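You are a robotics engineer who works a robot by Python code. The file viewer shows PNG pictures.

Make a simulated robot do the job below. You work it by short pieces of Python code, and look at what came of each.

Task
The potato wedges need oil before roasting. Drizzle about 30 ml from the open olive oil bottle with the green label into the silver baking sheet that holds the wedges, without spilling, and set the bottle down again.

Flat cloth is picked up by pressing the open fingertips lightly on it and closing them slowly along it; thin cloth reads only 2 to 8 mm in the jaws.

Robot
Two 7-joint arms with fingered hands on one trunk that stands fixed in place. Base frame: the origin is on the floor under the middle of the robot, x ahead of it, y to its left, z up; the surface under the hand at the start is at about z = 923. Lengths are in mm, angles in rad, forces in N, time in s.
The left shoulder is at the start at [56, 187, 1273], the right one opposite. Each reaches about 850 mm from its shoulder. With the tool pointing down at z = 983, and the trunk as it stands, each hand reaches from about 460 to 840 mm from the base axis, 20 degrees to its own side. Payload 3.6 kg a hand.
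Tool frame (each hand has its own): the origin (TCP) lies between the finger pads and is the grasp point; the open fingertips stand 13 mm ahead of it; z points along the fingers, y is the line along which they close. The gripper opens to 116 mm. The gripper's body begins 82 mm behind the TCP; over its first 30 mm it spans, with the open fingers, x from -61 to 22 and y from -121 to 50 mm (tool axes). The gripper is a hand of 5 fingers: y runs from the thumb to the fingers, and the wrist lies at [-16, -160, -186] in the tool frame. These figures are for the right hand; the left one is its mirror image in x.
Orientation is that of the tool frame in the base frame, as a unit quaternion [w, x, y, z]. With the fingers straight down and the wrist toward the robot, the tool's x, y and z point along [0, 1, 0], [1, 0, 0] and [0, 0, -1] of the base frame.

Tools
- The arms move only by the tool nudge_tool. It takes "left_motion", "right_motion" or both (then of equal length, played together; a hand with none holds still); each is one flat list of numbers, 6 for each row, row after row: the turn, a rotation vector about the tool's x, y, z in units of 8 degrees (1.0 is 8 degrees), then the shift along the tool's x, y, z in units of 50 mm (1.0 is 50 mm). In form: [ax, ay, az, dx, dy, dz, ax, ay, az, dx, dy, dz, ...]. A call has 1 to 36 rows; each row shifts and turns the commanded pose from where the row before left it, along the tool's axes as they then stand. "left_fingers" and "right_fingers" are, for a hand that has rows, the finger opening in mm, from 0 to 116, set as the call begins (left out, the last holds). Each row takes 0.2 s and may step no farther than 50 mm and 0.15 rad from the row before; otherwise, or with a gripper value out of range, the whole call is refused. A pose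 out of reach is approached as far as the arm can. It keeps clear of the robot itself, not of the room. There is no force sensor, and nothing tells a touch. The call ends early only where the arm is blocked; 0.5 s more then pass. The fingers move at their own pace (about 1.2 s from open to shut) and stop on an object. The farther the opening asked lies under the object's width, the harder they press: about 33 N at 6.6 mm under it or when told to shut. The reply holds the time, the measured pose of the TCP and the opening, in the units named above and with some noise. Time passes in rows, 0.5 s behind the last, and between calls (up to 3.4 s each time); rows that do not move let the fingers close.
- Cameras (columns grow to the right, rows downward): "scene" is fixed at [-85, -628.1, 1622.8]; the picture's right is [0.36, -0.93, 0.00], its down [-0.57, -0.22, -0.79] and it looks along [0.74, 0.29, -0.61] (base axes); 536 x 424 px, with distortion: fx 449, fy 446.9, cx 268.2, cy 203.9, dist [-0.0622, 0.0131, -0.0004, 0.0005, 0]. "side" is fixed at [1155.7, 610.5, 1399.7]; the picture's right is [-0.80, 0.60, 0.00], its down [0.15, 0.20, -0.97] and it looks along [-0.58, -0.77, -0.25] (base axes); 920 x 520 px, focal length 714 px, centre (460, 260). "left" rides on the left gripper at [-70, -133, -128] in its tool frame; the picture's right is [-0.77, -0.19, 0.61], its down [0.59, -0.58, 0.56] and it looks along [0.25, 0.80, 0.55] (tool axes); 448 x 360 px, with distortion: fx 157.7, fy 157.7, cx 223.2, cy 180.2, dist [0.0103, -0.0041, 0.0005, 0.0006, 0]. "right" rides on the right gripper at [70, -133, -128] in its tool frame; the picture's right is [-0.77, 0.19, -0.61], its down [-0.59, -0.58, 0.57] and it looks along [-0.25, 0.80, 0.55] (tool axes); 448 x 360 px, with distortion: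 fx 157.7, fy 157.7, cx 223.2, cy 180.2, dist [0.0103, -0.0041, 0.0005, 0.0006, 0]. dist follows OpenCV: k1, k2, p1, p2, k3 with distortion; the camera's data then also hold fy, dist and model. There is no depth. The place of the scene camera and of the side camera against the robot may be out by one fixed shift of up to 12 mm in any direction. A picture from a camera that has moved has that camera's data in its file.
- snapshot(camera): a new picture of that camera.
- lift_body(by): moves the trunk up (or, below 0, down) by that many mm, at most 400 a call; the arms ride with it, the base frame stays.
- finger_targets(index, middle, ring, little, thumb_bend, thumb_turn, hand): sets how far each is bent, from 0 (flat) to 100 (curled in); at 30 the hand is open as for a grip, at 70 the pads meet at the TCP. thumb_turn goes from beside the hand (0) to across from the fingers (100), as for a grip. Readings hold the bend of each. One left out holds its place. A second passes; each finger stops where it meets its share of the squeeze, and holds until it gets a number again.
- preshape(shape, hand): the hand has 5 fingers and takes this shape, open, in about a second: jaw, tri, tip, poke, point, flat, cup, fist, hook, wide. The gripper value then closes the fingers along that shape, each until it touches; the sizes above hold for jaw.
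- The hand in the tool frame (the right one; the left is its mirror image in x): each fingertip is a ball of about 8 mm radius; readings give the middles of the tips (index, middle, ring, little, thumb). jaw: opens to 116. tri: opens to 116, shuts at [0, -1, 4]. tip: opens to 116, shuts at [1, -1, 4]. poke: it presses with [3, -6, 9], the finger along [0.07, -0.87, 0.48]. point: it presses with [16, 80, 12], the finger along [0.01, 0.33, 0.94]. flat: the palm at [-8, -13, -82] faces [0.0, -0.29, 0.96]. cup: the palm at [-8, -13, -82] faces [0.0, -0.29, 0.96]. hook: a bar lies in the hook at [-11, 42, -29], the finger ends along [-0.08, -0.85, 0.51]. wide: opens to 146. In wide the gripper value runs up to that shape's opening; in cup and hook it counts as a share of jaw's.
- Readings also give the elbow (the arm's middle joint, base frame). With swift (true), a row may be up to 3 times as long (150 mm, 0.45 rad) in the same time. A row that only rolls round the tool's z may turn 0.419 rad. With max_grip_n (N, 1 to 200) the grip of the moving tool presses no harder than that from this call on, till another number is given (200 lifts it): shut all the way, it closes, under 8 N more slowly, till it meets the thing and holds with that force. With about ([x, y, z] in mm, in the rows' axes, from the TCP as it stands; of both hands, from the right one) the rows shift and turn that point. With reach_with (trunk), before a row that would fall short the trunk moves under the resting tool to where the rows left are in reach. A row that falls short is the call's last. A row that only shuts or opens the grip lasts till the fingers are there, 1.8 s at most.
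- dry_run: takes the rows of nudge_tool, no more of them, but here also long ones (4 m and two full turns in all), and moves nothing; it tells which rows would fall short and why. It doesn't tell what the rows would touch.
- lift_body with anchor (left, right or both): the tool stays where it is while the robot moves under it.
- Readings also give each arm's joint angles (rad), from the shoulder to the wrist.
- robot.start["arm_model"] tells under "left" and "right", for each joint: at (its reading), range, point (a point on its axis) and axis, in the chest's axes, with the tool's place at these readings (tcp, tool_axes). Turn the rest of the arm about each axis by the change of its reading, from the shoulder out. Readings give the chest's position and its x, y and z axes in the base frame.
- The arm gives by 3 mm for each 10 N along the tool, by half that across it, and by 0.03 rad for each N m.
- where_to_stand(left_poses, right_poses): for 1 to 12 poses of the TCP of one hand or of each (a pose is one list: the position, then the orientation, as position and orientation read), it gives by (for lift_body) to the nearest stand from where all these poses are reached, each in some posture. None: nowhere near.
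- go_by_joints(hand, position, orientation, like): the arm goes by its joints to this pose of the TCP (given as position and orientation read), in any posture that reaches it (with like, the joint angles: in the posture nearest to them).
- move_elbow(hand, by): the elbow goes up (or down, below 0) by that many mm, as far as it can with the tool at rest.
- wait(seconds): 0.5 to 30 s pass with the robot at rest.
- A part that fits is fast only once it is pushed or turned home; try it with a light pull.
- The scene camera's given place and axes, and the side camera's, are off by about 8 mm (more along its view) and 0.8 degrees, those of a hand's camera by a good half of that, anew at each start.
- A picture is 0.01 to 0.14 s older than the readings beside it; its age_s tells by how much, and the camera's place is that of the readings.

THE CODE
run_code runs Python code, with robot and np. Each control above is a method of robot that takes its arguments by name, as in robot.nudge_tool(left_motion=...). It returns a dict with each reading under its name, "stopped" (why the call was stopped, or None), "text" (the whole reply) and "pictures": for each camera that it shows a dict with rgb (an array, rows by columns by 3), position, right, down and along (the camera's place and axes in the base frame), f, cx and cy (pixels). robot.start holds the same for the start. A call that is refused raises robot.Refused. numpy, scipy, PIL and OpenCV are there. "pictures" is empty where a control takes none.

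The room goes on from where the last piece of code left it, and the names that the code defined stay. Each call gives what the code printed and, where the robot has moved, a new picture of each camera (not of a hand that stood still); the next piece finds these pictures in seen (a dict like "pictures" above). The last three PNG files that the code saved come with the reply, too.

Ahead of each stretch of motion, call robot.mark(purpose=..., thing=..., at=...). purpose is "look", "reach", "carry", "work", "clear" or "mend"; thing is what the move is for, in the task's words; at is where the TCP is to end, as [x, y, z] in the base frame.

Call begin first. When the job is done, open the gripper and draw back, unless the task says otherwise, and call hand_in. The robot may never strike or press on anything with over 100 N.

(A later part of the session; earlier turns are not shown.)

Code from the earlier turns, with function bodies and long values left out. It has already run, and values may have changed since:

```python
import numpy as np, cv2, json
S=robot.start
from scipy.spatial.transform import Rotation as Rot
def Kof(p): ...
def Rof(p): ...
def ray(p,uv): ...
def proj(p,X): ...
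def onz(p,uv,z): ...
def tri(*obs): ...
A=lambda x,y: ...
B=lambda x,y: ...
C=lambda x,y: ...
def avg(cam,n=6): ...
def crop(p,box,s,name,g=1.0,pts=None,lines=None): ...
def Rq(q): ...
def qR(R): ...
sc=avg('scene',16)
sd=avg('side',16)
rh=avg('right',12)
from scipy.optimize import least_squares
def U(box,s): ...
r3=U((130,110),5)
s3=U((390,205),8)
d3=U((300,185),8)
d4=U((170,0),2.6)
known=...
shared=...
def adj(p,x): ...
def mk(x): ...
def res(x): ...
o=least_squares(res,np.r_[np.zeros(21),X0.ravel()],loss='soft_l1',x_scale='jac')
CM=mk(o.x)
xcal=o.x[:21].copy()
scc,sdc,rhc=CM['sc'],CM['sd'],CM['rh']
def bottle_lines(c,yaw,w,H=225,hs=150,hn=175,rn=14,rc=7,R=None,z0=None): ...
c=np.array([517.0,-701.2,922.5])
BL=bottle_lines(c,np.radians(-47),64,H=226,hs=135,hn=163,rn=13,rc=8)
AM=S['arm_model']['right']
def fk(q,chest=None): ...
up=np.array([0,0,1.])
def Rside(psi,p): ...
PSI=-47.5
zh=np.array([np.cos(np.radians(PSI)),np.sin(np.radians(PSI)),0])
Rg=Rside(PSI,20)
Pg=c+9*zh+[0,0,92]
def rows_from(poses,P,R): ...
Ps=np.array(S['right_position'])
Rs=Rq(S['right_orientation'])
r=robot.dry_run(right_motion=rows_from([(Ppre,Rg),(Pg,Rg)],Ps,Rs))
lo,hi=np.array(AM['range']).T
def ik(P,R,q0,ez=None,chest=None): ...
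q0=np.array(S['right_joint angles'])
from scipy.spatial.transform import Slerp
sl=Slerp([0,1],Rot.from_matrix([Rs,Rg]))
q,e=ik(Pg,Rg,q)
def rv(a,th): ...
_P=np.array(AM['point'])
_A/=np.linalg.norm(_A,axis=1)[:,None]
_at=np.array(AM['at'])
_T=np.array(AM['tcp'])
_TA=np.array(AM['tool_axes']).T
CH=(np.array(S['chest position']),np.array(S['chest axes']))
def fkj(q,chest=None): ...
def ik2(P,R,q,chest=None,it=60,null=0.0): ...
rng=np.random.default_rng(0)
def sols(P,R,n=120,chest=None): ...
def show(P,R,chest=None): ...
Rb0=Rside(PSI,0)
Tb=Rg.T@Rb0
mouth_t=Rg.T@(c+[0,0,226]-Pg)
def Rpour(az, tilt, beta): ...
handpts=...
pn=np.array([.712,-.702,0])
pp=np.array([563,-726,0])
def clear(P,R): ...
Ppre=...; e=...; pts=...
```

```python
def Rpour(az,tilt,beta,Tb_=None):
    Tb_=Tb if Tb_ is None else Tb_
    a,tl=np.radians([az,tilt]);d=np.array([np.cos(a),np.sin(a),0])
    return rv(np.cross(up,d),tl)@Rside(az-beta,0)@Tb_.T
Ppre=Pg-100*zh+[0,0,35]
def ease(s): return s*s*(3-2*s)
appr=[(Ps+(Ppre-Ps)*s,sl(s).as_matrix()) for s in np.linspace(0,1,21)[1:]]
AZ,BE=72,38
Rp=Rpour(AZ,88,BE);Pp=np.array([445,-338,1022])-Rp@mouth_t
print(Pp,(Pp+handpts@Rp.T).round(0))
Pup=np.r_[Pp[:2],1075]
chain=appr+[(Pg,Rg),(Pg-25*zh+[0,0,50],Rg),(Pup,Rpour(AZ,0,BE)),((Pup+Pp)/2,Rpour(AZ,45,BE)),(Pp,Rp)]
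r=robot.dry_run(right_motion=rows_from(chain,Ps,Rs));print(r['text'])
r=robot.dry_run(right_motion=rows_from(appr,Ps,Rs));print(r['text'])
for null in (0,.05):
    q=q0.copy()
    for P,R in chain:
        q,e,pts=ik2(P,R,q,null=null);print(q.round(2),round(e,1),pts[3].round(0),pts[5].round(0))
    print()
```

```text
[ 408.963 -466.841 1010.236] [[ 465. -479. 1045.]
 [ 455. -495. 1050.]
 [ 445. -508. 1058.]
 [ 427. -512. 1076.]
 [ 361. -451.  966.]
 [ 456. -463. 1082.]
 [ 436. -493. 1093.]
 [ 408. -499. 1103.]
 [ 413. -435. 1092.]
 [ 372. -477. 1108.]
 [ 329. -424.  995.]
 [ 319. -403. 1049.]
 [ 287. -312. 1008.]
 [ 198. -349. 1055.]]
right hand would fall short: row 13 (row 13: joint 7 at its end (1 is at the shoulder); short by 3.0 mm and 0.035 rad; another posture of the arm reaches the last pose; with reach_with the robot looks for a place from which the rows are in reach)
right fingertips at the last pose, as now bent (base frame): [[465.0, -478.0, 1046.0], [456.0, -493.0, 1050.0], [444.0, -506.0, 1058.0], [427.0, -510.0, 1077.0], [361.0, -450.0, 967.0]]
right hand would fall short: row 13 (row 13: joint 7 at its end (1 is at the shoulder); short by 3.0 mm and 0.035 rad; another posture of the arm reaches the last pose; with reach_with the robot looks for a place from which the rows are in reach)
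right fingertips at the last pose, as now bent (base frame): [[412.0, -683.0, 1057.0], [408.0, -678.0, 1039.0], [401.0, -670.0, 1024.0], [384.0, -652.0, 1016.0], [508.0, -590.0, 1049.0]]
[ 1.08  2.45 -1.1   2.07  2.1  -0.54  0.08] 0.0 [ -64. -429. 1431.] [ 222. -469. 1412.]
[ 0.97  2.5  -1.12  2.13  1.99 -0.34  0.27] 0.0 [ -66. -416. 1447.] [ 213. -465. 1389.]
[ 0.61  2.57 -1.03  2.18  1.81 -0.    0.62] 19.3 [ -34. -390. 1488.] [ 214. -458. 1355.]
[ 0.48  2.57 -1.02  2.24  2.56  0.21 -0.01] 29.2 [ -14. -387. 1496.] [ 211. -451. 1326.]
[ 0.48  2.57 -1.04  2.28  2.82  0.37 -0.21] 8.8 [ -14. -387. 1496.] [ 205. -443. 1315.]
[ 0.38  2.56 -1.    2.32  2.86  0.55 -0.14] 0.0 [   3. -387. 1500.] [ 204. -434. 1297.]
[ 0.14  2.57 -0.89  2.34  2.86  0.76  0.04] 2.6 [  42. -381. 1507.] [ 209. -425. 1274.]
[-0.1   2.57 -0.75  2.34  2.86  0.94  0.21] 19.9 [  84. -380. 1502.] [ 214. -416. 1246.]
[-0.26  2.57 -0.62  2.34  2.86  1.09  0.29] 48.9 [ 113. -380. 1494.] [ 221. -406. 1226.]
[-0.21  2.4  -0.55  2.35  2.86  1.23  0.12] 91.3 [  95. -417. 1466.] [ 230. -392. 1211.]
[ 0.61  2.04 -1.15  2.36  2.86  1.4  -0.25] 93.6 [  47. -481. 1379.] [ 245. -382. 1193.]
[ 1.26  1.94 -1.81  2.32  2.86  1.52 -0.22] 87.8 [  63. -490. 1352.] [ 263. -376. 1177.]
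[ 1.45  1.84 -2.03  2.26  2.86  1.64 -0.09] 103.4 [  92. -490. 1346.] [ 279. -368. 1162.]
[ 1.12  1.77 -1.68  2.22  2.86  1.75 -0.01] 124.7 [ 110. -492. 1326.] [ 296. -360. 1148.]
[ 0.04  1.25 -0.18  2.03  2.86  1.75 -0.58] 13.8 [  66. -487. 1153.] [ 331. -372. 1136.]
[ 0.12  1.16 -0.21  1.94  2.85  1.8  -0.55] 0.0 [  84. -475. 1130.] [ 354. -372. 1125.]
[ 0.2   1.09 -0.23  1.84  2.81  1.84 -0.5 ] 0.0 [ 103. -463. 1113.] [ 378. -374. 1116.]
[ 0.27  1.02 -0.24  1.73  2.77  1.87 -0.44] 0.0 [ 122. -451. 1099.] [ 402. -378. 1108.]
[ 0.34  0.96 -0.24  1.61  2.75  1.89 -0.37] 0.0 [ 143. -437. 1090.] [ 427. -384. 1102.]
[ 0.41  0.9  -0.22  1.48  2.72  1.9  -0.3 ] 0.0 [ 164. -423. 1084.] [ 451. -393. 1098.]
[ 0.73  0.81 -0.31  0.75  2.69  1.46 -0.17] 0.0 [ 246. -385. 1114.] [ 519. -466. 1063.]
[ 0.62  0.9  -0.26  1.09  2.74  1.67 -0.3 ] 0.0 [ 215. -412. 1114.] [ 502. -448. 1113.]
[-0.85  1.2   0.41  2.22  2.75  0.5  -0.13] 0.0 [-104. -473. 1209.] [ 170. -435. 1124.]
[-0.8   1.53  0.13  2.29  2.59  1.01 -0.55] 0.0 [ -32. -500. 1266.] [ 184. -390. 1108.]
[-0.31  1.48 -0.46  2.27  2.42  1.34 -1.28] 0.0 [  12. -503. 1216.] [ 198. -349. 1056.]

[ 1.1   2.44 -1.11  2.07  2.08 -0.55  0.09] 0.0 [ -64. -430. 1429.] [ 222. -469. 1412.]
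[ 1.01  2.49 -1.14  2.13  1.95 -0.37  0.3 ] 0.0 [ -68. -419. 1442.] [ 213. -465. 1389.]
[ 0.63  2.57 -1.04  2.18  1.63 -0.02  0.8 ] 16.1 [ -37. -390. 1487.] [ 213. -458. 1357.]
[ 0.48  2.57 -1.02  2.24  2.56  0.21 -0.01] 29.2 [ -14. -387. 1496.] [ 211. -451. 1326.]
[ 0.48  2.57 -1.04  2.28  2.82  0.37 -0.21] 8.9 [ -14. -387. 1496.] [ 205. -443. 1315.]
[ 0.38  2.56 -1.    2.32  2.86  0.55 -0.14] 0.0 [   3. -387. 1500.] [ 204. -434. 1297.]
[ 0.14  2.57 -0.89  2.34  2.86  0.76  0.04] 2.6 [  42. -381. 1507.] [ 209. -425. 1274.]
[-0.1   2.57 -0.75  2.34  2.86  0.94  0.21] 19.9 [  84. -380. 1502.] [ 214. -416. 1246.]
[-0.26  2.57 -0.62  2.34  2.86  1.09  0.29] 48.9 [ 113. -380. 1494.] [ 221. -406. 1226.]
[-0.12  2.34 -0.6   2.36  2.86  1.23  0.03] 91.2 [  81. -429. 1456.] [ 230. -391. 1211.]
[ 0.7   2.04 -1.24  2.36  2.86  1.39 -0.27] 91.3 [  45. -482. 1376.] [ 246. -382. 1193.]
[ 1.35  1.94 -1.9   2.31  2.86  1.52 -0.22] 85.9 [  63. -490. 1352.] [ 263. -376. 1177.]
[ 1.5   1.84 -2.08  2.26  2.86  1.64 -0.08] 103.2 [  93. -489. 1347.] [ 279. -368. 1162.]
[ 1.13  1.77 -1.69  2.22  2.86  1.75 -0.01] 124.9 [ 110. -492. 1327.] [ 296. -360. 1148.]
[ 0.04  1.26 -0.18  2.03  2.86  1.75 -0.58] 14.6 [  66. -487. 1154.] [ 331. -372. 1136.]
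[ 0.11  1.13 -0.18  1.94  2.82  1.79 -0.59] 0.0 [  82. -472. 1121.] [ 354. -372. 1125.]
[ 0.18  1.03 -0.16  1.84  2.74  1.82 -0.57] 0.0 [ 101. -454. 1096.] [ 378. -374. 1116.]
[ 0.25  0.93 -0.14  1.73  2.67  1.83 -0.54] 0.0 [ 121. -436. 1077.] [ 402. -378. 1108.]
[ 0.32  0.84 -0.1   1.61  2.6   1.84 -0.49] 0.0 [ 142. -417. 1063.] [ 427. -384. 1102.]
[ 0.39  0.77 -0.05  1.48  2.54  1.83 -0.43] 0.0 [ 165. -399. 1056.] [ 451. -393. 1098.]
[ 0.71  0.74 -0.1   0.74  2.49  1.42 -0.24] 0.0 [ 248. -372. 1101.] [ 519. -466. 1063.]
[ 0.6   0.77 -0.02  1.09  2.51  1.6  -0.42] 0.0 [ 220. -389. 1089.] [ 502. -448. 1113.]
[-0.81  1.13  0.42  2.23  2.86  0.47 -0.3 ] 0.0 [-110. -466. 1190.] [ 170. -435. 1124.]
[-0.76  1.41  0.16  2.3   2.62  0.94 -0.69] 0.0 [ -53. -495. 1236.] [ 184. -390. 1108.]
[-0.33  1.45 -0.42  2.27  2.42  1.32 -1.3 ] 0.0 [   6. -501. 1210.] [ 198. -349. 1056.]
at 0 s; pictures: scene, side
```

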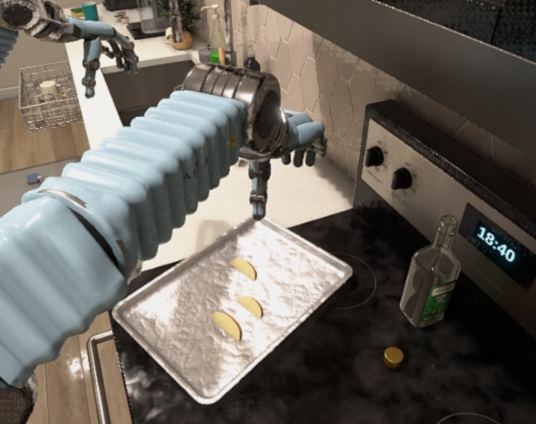

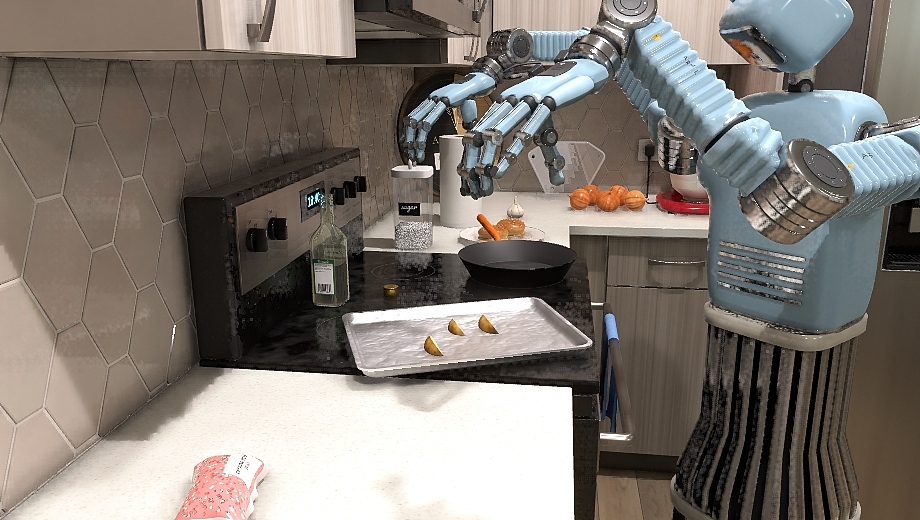

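```python
def tail(Pg,Rg,Pup,Pp,Rp): return [(Pg,Rg),(Pg-25*zh+[0,0,50],Rg),(Pup,Rpour(AZ,0,BE)),((Pup+Pp)/2,Rpour(AZ,45,BE)),(Pp,Rp)]
def mkappr(n,fp,fr,bulge=np.zeros(3),rb=np.zeros(3)):
    out=[]
    for s in np.linspace(0,1,n+1)[1:]:
        b=4*s*(1-s)
        out.append((Ps+(Ppre-Ps)*fp(s)+b*np.array(bulge),Rot.from_rotvec(b*np.array(rb)).as_matrix()@sl(np.clip(fr(s),0,1)).as_matrix()))
    return out
I=lambda s:s
var={'slow':mkappr(28,I,I),
'down':mkappr(24,I,I,(0,0,-50)),
'fwd':mkappr(24,I,I,(60,40,0)),
'fwddown':mkappr(24,I,I,(50,40,-50)),
'yawlate':mkappr(24,I,I,(0,0,0),(0,0,.3)),
'yawlate2':mkappr(24,I,I,(40,40,-20),(0,0,.3)),
'rolllate':mkappr(24,I,I,(0,0,-20),(-.3,0,0)),
'posfirst':mkappr(24,lambda s:1-(1-s)**1.6,I),
}
for k,a in var.items():
    r=robot.dry_run(right_motion=rows_from(a+tail(Pg,Rg,Pup,Pp,Rp),Ps,Rs))
    cl=np.array([clear(*x) for x in a]);print(k,r['text'].split('\n')[0][:170],cl.min(0))
```

```text
slow every row is in reach [  62.  134. 1015. 1159.]
down every row is in reach [  57.  134. 1015. 1144.]
fwd every row is in reach [  48.  134. 1015. 1159.]
fwddown every row is in reach [  46.  134. 1015. 1144.]
yawlate right hand would fall short: row 16, 17, 18, 19, 20, 21, 22, 23, 24, 25, 26, 27 (row 16: joint 3, 5 at its end (1 is at the shoulder); short by 3.0 mm and 0.035 rad; anot [  55.  133. 1015. 1159.]
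yawlate2 right hand would fall short: row 15 (row 15: joint 7 at its end (1 is at the shoulder); short by 4.0 mm and 0.035 rad; another posture of the arm reaches the last pose; w [  42.  133. 1015. 1159.]
rolllate every row is in reach [  61.  134. 1015. 1131.]
posfirst every row is in reach [  46.  122. 1015. 1151.]
at 0 s; pictures: scene, side
```

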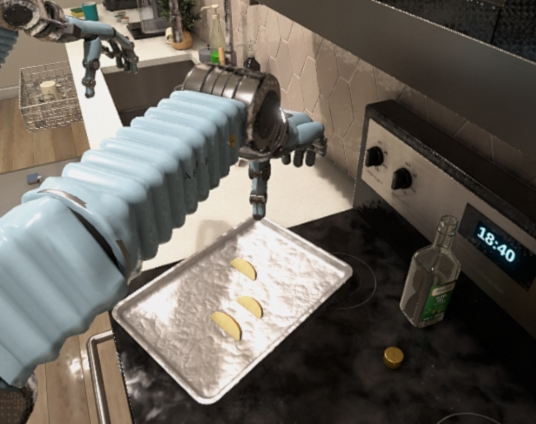

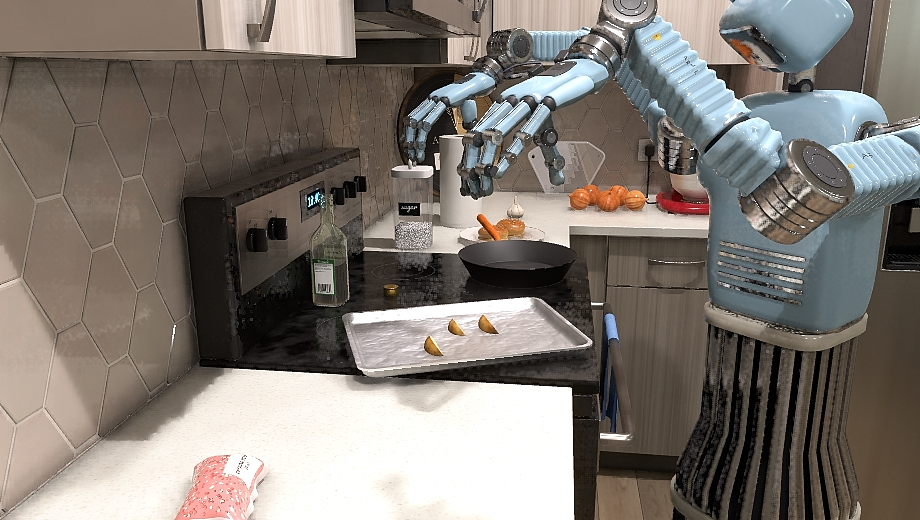

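```python
a=mkappr(26,I,I,(0,0,-25),(-.15,0,0))
r=robot.dry_run(right_motion=rows_from(a+tail(Pg,Rg,Pup,Pp,Rp),Ps,Rs));print(r['text'].split('\n')[0])
cmd={'P':Ps.copy(),'R':Rs.copy()}
def go(poses,quiet=False,**kw):
    global last
    rows=rows_from(poses,cmd['P'],cmd['R'])
    r=robot.nudge_tool(right_motion=rows,**kw);last=r
    cmd['P'],cmd['R']=poses[-1][0].copy(),poses[-1][1].copy()
    P=np.array(r['right_position']);R=Rq(r['right_orientation'])
    if not quiet or r['stopped']:
        print('t',r['time_s'],'stopped',r['stopped'],'P',P,'err',(P-cmd['P']).round(1),np.degrees(Rot.from_matrix(R@cmd['R'].T).as_rotvec()).round(2),'open',r['right_opening'],'q',r['right_joint angles'],'el',r['right_elbow'])
    return r
if r['text'].startswith('every'):
    robot.mark(purpose='reach',thing='olive oil bottle with the green label',at=[float(v) for v in Ppre])
    r=go(a);print(r['text'])
```

```text
every row is in reach
t 6.6 stopped None P [ 454.7 -633.3 1051.6] err [-0.8  0.8  2.1] [-0.2  -0.07  0.02] open 116.1 q [0.45, 1.031, -0.407, 1.497, -0.227, -1.951, 2.986] el [166.9, -441.5, 1114.7]
time_s: 6.6
left_position: [597.8, -30.7, 1264.0]
left_orientation: [0.0, 0.707, 0.707, 0.0]
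left_opening: 115.8
left_shape: jaw
left_bend: [30.0, 30.0, 30.0, 30.0, 30.0, 98.0]
left_fingertips: [[-9.3, 65.9, 5.7], [9.7, 66.0, 5.0], [28.0, 67.3, 0.5], [43.9, 66.4, -20.0], [0.6, -66.9, 3.6]]
left_joint angles: [1.487, 0.356, -0.508, 1.569, 0.518, -1.932, 0.878]
left_elbow: [366.3, 188.6, 1257.3]
right_position: [454.7, -633.3, 1051.6]
right_orientation: [0.232, 0.749, -0.329, 0.526]
right_opening: 116.1
right_shape: jaw
right_bend: [30.0, 30.0, 30.0, 30.0, 30.0, 98.0]
right_fingertips: [[9.0, 66.5, 5.1], [-10.8, 66.0, 5.2], [-28.3, 65.8, 0.1], [-44.3, 66.0, -20.2], [0.2, -66.2, 3.9]]
right_joint angles: [0.45, 1.031, -0.407, 1.497, -0.227, -1.951, 2.986]
right_elbow: [166.9, -441.5, 1114.7]
right joints allow a turn about the tool's z of: [3.491, -3.491]
trunk travel left (down, up): [-450.0, 312.0]
chest position: [15.0, -0.9, 1257.7]
chest axes: [[0.9987, 0.0, -0.051], [0.0001, 1.0, 0.0005], [0.051, -0.0005, 0.9987]]
at 7 s; pictures: scene, right, side
```

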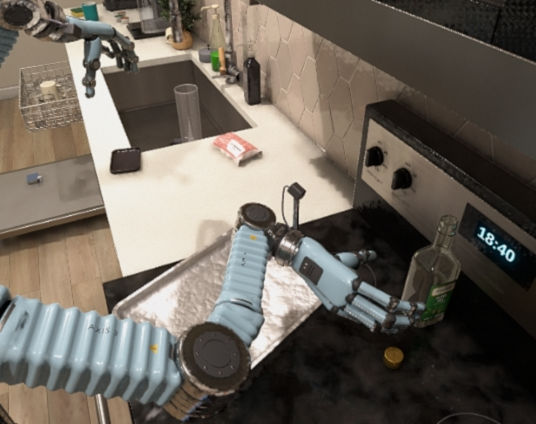

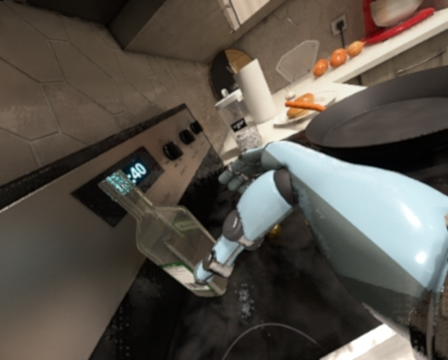

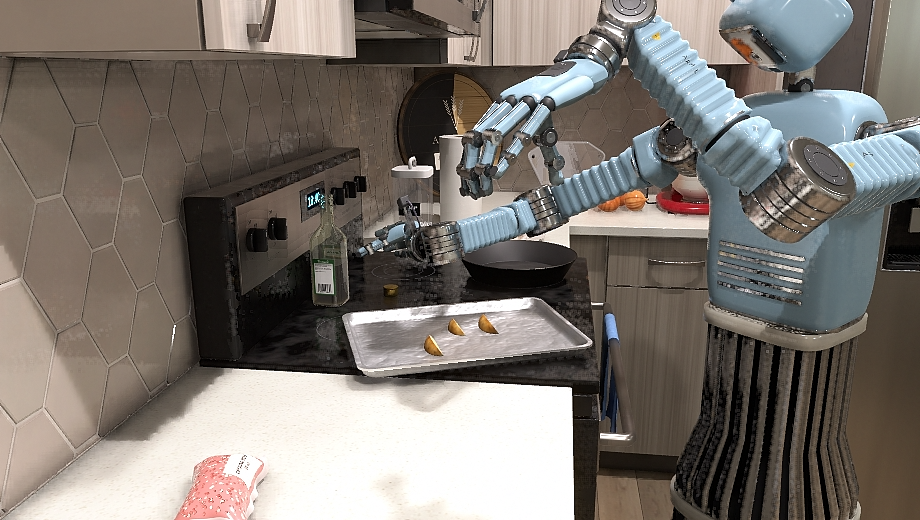

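```python
# hand-camera correction expressed in camera axes
Rrh0=Rof(rh);dpos_c=Rrh0@xcal[12:15];drot_c=Rrh0@xcal[15:18]
def hc(p):
    R=Rof(p);return adj(p,np.r_[R.T@dpos_c,R.T@drot_c])
def fx(p,cam):
    q=dict(CM[cam]);q['rgb']=p['rgb'];return q
h1raw=avg('right',12);h1=hc(h1raw);s1p=fx(avg('scene',6),'sc');d1p=fx(avg('side',6),'sd')
Pm=np.array(last['right_position']);Rm=Rq(last['right_orientation'])
tp=Pm+np.array(last['right_fingertips'])@Rm.T
pre_obs=(h1raw,s1p,d1p,Pm,Rm)
crop(h1,(80,140,260,310),6,'a.png',.6,pts=tp,lines=BL)
crop(h1,(80,140,260,310),6,'b.png',.6)
crop(s1p,(220,40,480,380),3.5,'c.png',.7,pts=tp)
```

```text
at 7 s; pictures: a.png, b.png, c.png
```

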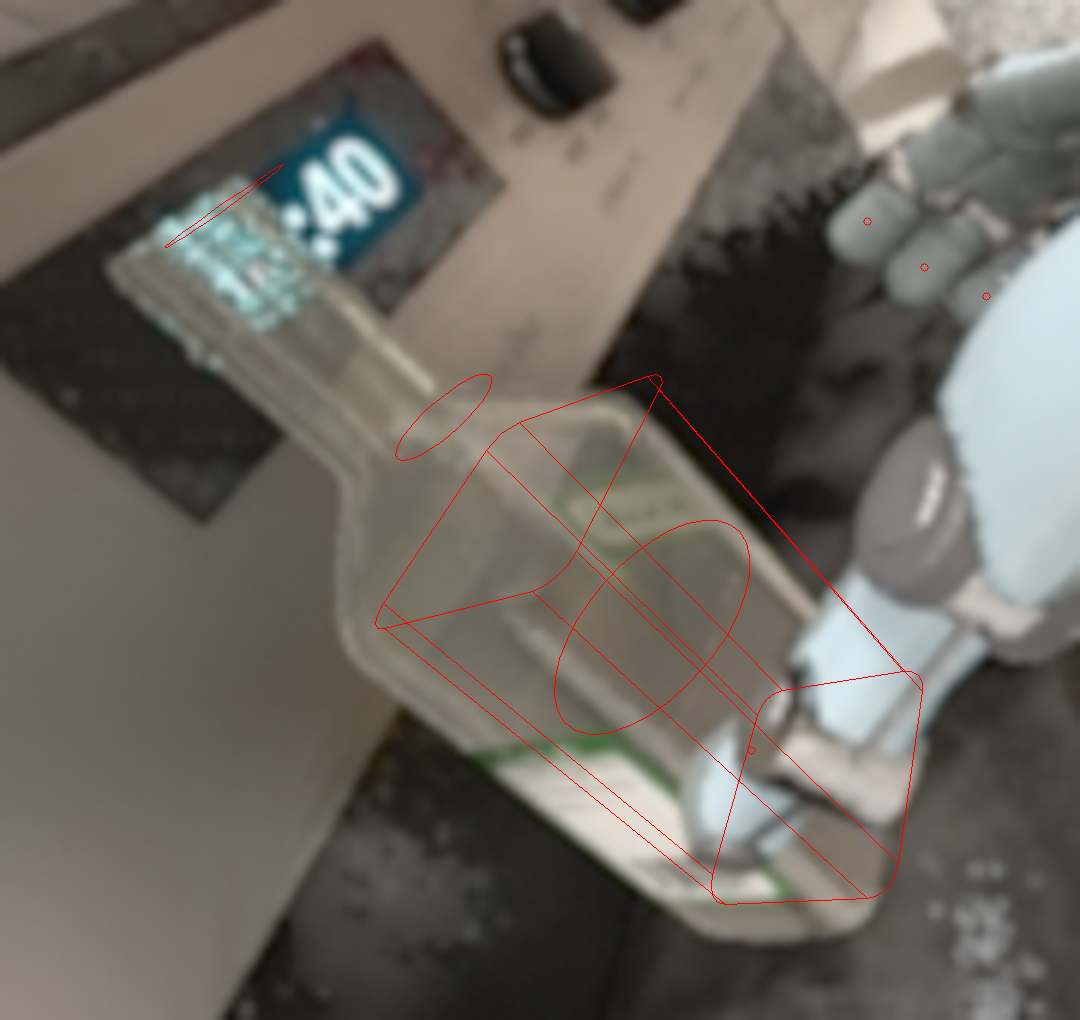

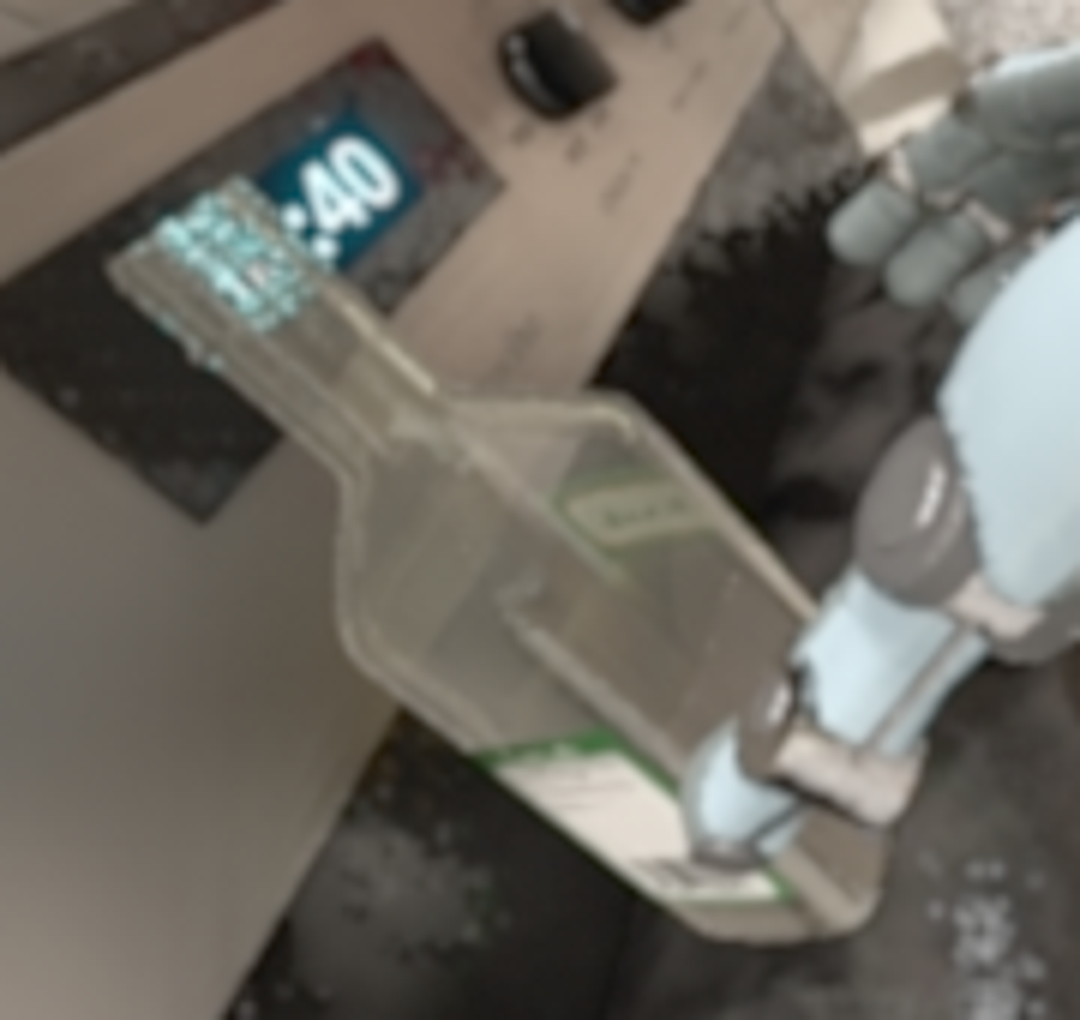

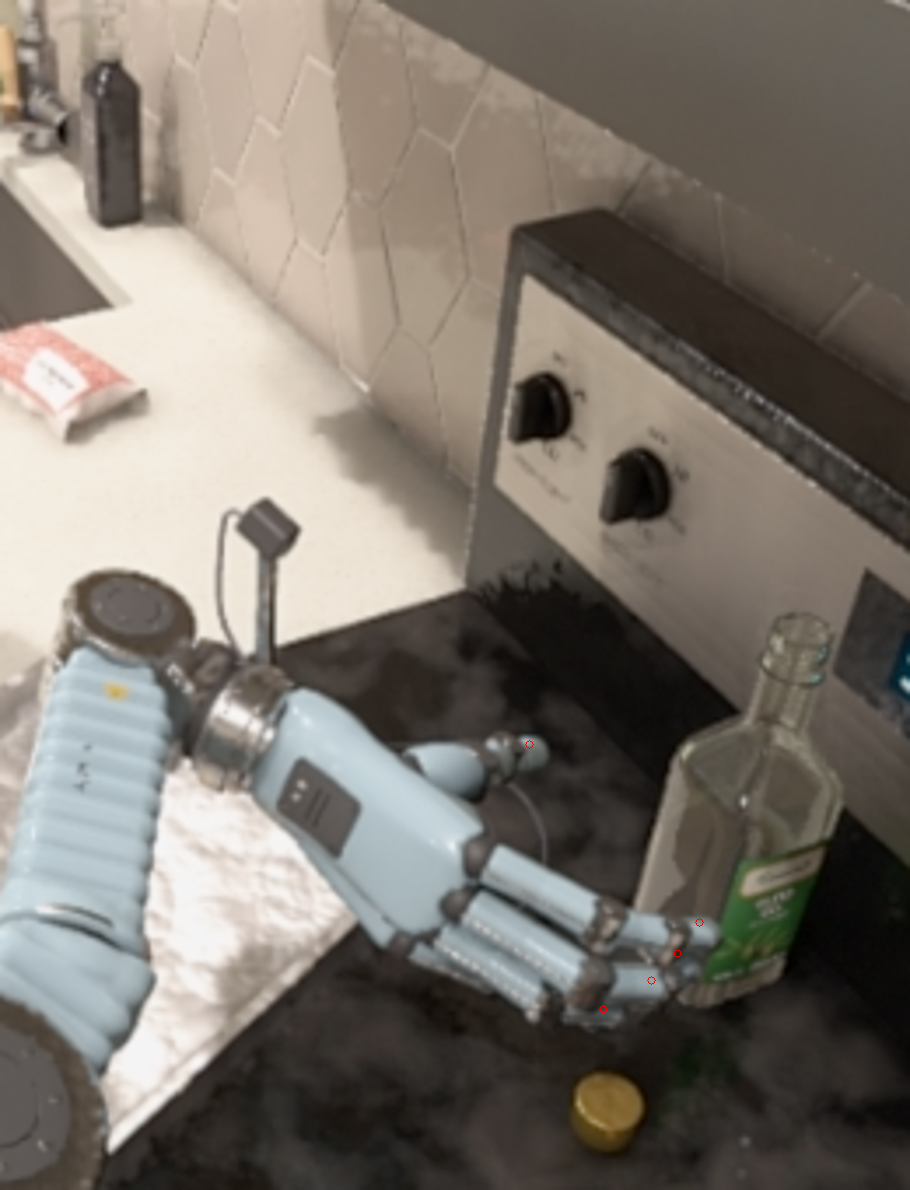

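```python
crop(h1,(0,90,448,360),3,'a.png',.6,pts=o.x[21:].reshape(-1,3))
crop(d1p,(280,160,480,310),6,'b.png',.6,pts=np.vstack([tp,h1['position']]))
crop(s1p,(260,165,450,345),6,'c.png',.6,pts=np.vstack([tp,h1['position'],h1raw['position']]))
```

```text
at 7 s; pictures: a.png, b.png, c.png
```

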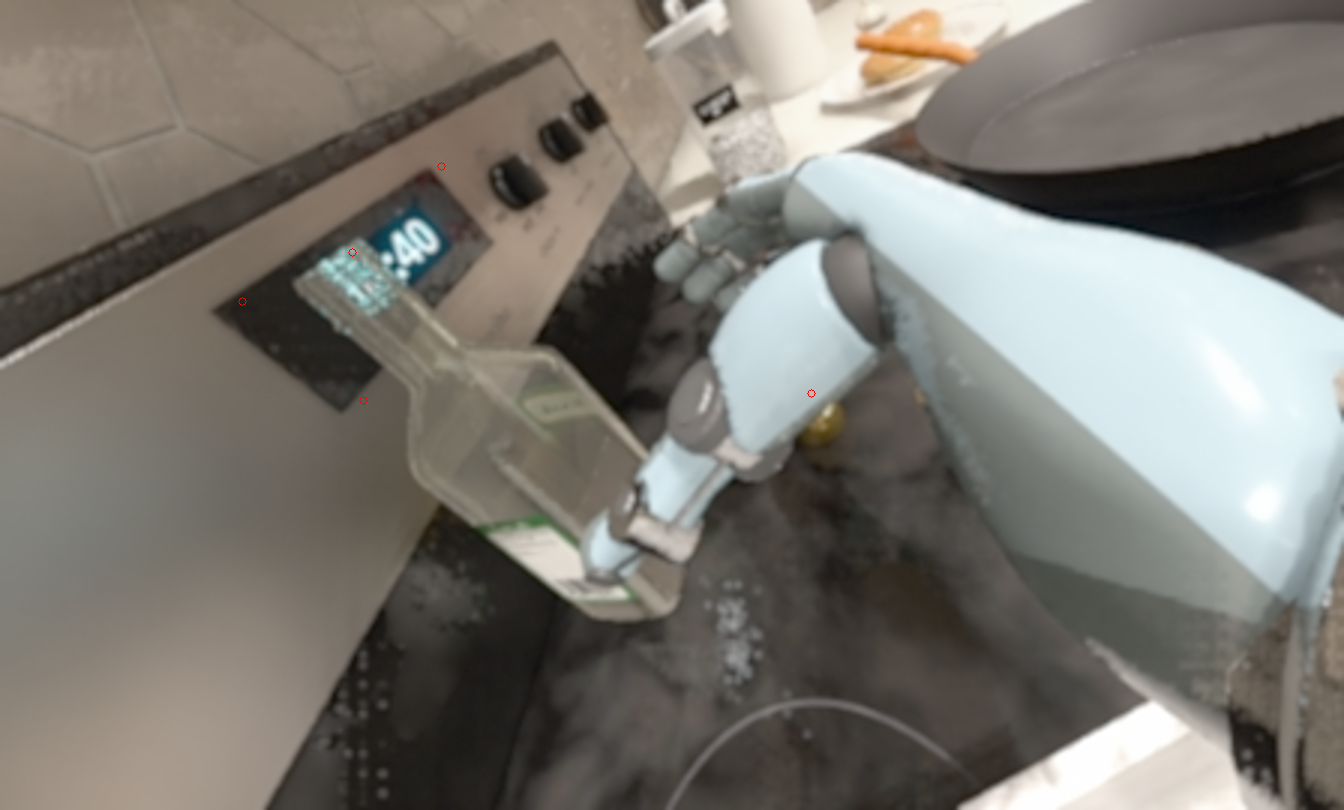

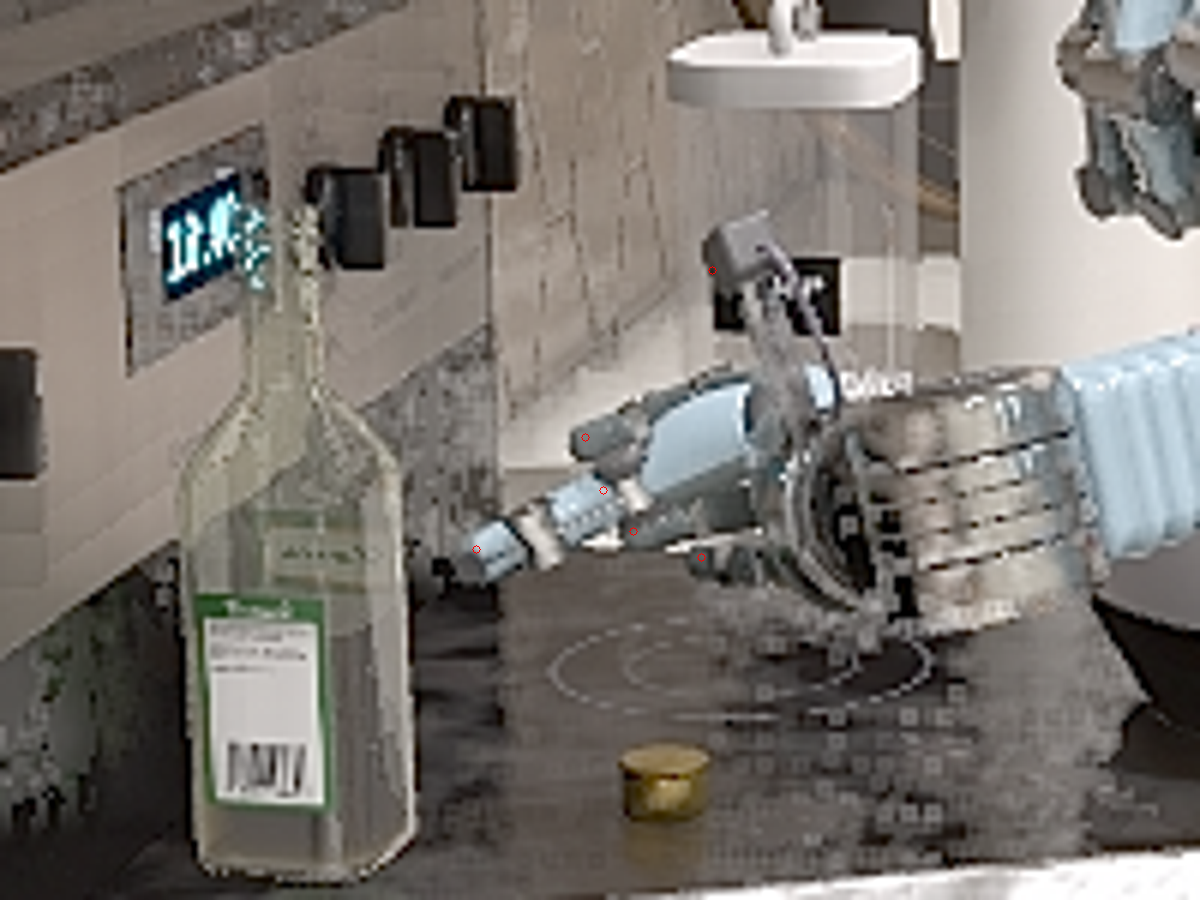

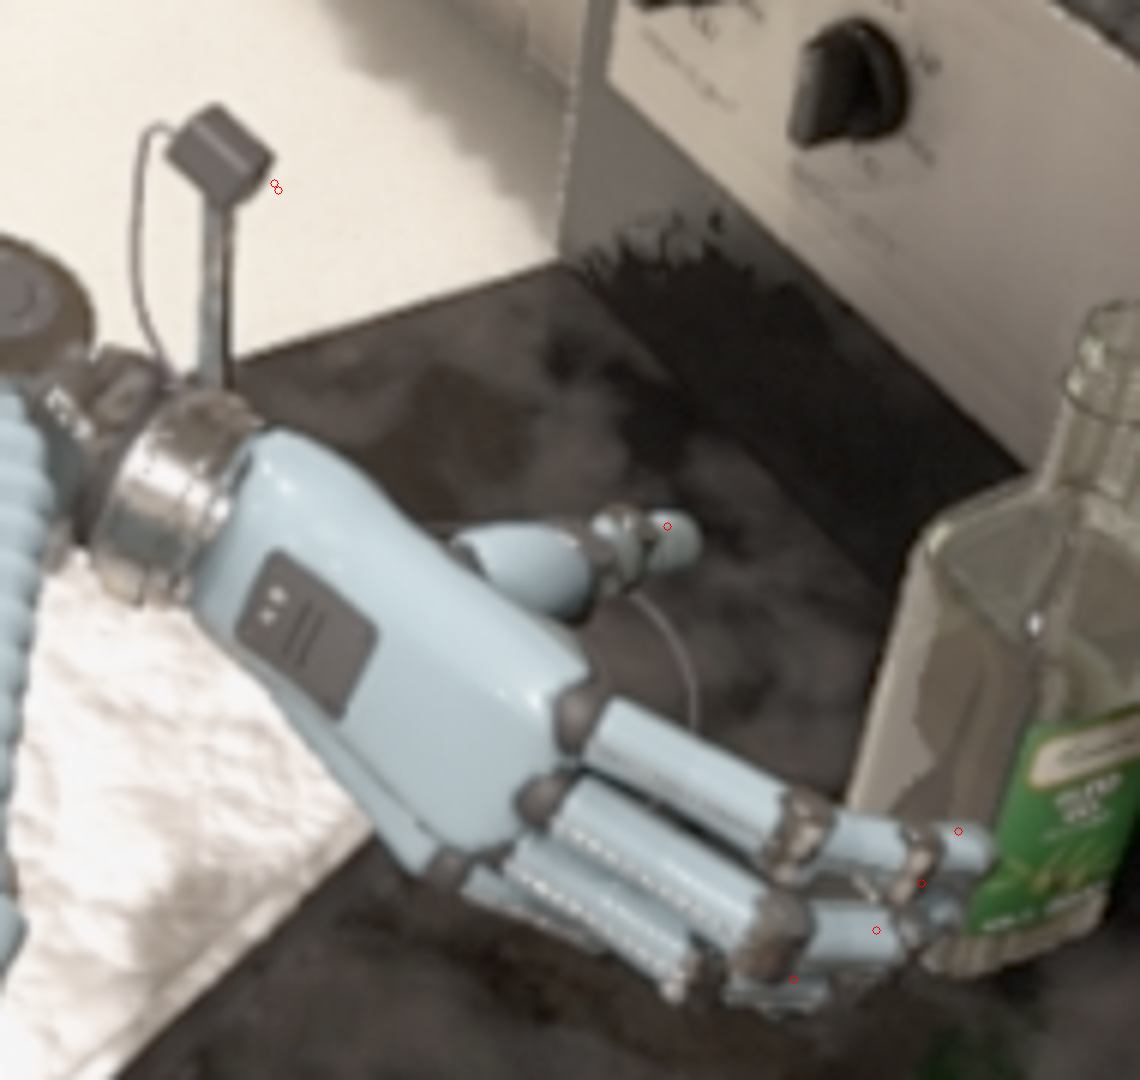

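```python
hA=U((0,90),3);hB=U((80,140),6);dB=U((280,160),6);sB=U((260,165),6)
known2=known+[('sc',tp[4],sB(672,540)),('sc',tp[0],sB(965,848)),('sd',tp[4],dB(480,555)),('sd',tp[0],dB(592,441)),('sd',tp[3],dB(708,562)),('h1',tp[0],hB(865,225)),('h1',tp[1],hB(918,272))]
sh2={k:list(v) for k,v in shared.items()}
sh2['dispTL'].append(('h1',hA(213,311)));sh2['dispBL'].append(('h1',hB(205,523)));sh2['dispTR'].append(('h1',hB(380,37)))
sh2['dispBR']=[('h1',hB(506,185)),('rh',r3(855,931))]
sh2['mouth'].append(('h1',hB(176,220)))
sh2['neck']=[('h1',hB(395,440)),('sd',d3(220,322)),('sc',s3(410,350))]
sh2['sugar']=[('h1',hA(716,105)),('sd',B(895,275))]
sh2['panelTR']=[('h1',hA(556,53)),('sd',d4(492,407))]
sh2['panelBR']=[('h1',hA(636,167)),('sd',dB(490,323))]
names=list(sh2)
def mk(x):
    sh=x[18:21]
    def hcam(p):
        R=Rof(p);return adj(p,np.r_[R.T@x[12:15],R.T@x[15:18]])
    return {'sc':adj(sc,x[0:6]+np.r_[sh,0,0,0]),'sd':adj(sd,x[6:12]+np.r_[sh,0,0,0]),'rh':adj(hcam(rh),x[21:27]),'h1':adj(hcam(h1raw),x[27:33])}
x0=np.r_[xcal[:12],dpos_c,drot_c,xcal[18:21],np.zeros(12)];c0=mk(x0)
X0=np.array([tri(*[(c0[cn],uv) for cn,uv in sh2[n]])[0] for n in names])
def res(x,v=False):
    cm=mk(x);X=x[33:].reshape(-1,3);r=[]
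    for cn,P,uv in known2:
        e=proj(cm[cn],P)[0]-uv;r+=list(e/(2 if cn in('sc','sd') else 3))
        if v:print(cn,e.round(1),end=' ')
    for n,P in zip(names,X):
        if v:print('\n',n,P.round(1),end=' ')
        for cn,uv in sh2[n]:
            e=proj(cm[cn],P)[0]-uv;r+=list(e/(.6 if n not in('mouth','shR','neck','sugar') else 1.2))
            if v:print(cn,e.round(1),end=' ')
    r+=list(x[0:3]/5)+list(x[3:6]/.009)+list(x[6:9]/5)+list(x[9:12]/.009)+list(x[12:15]/3)+list(x[15:18]/.007)+list(x[18:21]/6)
    for k in(21,27): r+=list(x[k:k+3]/.7)+list(x[k+3:k+6]/.002)
    return np.array(r)
o2=least_squares(res,np.r_[x0,X0.ravel()],loss='soft_l1',x_scale='jac');res(o2.x,True);print();print(o2.x[:33])
```

```text
sc [-0.1 -1. ] sc [0.5 0.2] sc [0.1 0. ] sc [-0.1  0.3] sc [ 0.1 -0.8] sc [0.4 0.5] sc [1.1 1.2] sc [0.6 1.6] sc [0.6 1.2] sd [ 0.2 -0.2] sd [ 0.9 -0. ] sd [ 0.9 -0.1] sd [ 0.  -0.2] sd [-0.3 -0.2] sd [-0.8  0.8] sd [1.6 0.7] rh [-0.7  1.4] rh [-1.2  1.6] sc [-0.6 -0.3] sc [-0.6 -0.2] sd [ 0.5 -0.5] sd [-0.  -0.2] sd [ 0.1 -0.5] h1 [-0.5  0.6] h1 [0.3 0.6] 
 cap [ 395.2 -665.9  941.6] sc [-0.  0.] sd [-0.1 -0.1] rh [-0.1  0. ] 
 w1a [ 508.  -310.3  926.6] sc [ 0.2 -0.4] rh [-0.2  0.3] sd [0.  0.1] 
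 w2a [ 420.  -365.6  926.5] sc [0.2 0.1] rh [-0.3 -0.2] sd [-0.1 -0.1] 
 w3a [ 366.7 -335.1  927.5] sc [0.1 0.1] rh [-0.2 -0.1] sd [-0.1 -0.1] 
 w1b [ 483.9 -375.4  923.9] sc [ 0. -0.] rh [-0.  0.] 
 w2b [ 397.1 -422.7  926.4] sc [-0.3  0.1] rh [ 0.3 -0. ] 
 w3b [ 337.7 -405.5  926. ] sc [-0.2  0.1] rh [0.2 0. ] 
 dispTL [ 566.8 -723.7 1158. ] sc [-0.  0.] rh [ 0.2 -0.7] sd [-0.1  0.1] h1 [ 0.1 -0.1] 
 dispBL [ 566.8 -724.1 1094.4] sc [-0.1  0.1] sd [-0.1 -0. ] h1 [-0. -0.] 
 dispTR [ 462.3 -828.8 1157.4] rh [ 0.2 -0. ] sd [0.2 0.3] h1 [-0.2  0. ] 
 mouth [ 520.8 -698.6 1150.2] sc [ 0.1 -0.6] sd [-0.3 -0.2] rh [-0.8  0.6] h1 [ 0.2 -0. ] 
 shR [ 563.  -553.3  941.9] sc [-0.3 -0.5] rh [1.1 0.8] sd [0.2 0.4] 
 dispBR [ 462.2 -830.6 1095.3] h1 [-0. -0.] rh [-0.  0.] 
 neck [ 522.5 -700.3 1087.6] h1 [ 1.  -0.1] sd [-0.8 -0.2] sc [-0.1 -0.8] 
 sugar [ 190.4 -914.  1052. ] h1 [0.1 0.8] sd [ 0.2 -0.6] 
 panelTR [  273.9 -1008.3  1182.1] h1 [-0.   0.1] sd [ 0.1 -0.1] 
 panelBR [  247.2 -1056.   1022.9] h1 [-0.1 -0.1] sd [0.  0.1] 
[  1.499  -0.585  -9.687   0.006   0.004  -0.004  -1.181   0.017   0.786   0.001  -0.002   0.004   2.337  -0.449   6.394  -0.001   0.     -0.009
   0.414  -0.819 -11.119  -0.065   0.078   0.014  -0.      0.      0.     -0.193  -0.118  -0.179   0.     -0.     -0.   ]
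at 7 s; pictures: none, as the robot has not moved
```

```python
CM=mk(o2.x);xc=o2.x[:33].copy();dpos_c,drot_c=xc[12:15],xc[15:18]
scc,sdc=CM['sc'],CM['sd'];h1=hc(h1raw)
c=np.array([521.0,-699.0,924.0]);t=np.linspace(0,2*np.pi,33)
def circ(c0,r,z): return c0+np.c_[r*np.cos(t),r*np.sin(t),np.full(33,z)]
BL=bottle_lines(c,np.radians(-46.5),64,H=226,hs=135,hn=163,rn=14,rc=8)+[circ(c,31,84)]
crop(h1,(80,140,260,310),6,'a.png',.6,lines=BL)
crop(scc,(390,205,475,335),8,'b.png',.55,lines=BL)
crop(sdc,(300,185,360,315),8,'c.png',.65,lines=BL)
PSI=-46.5;zh=np.array([np.cos(np.radians(PSI)),np.sin(np.radians(PSI)),0]);Rg=Rside(PSI,20);Pg=c+8*zh+[0,0,92]
Tb=Rg.T@Rside(PSI,0);mouth_t=Rg.T@(c+[0,0,226]-Pg)
r=robot.dry_run(right_motion=rows_from(tail(Pg,Rg,Pup,Pp,Rp),cmd['P'],cmd['R']));print(r['text'])
```

```text
every row is in reach
right fingertips at the last pose, as now bent (base frame): [[464.0, -478.0, 1046.0], [455.0, -494.0, 1050.0], [444.0, -506.0, 1058.0], [427.0, -510.0, 1077.0], [361.0, -450.0, 967.0]]
at 7 s; pictures: scene, side, a.png, b.png, c.png
```

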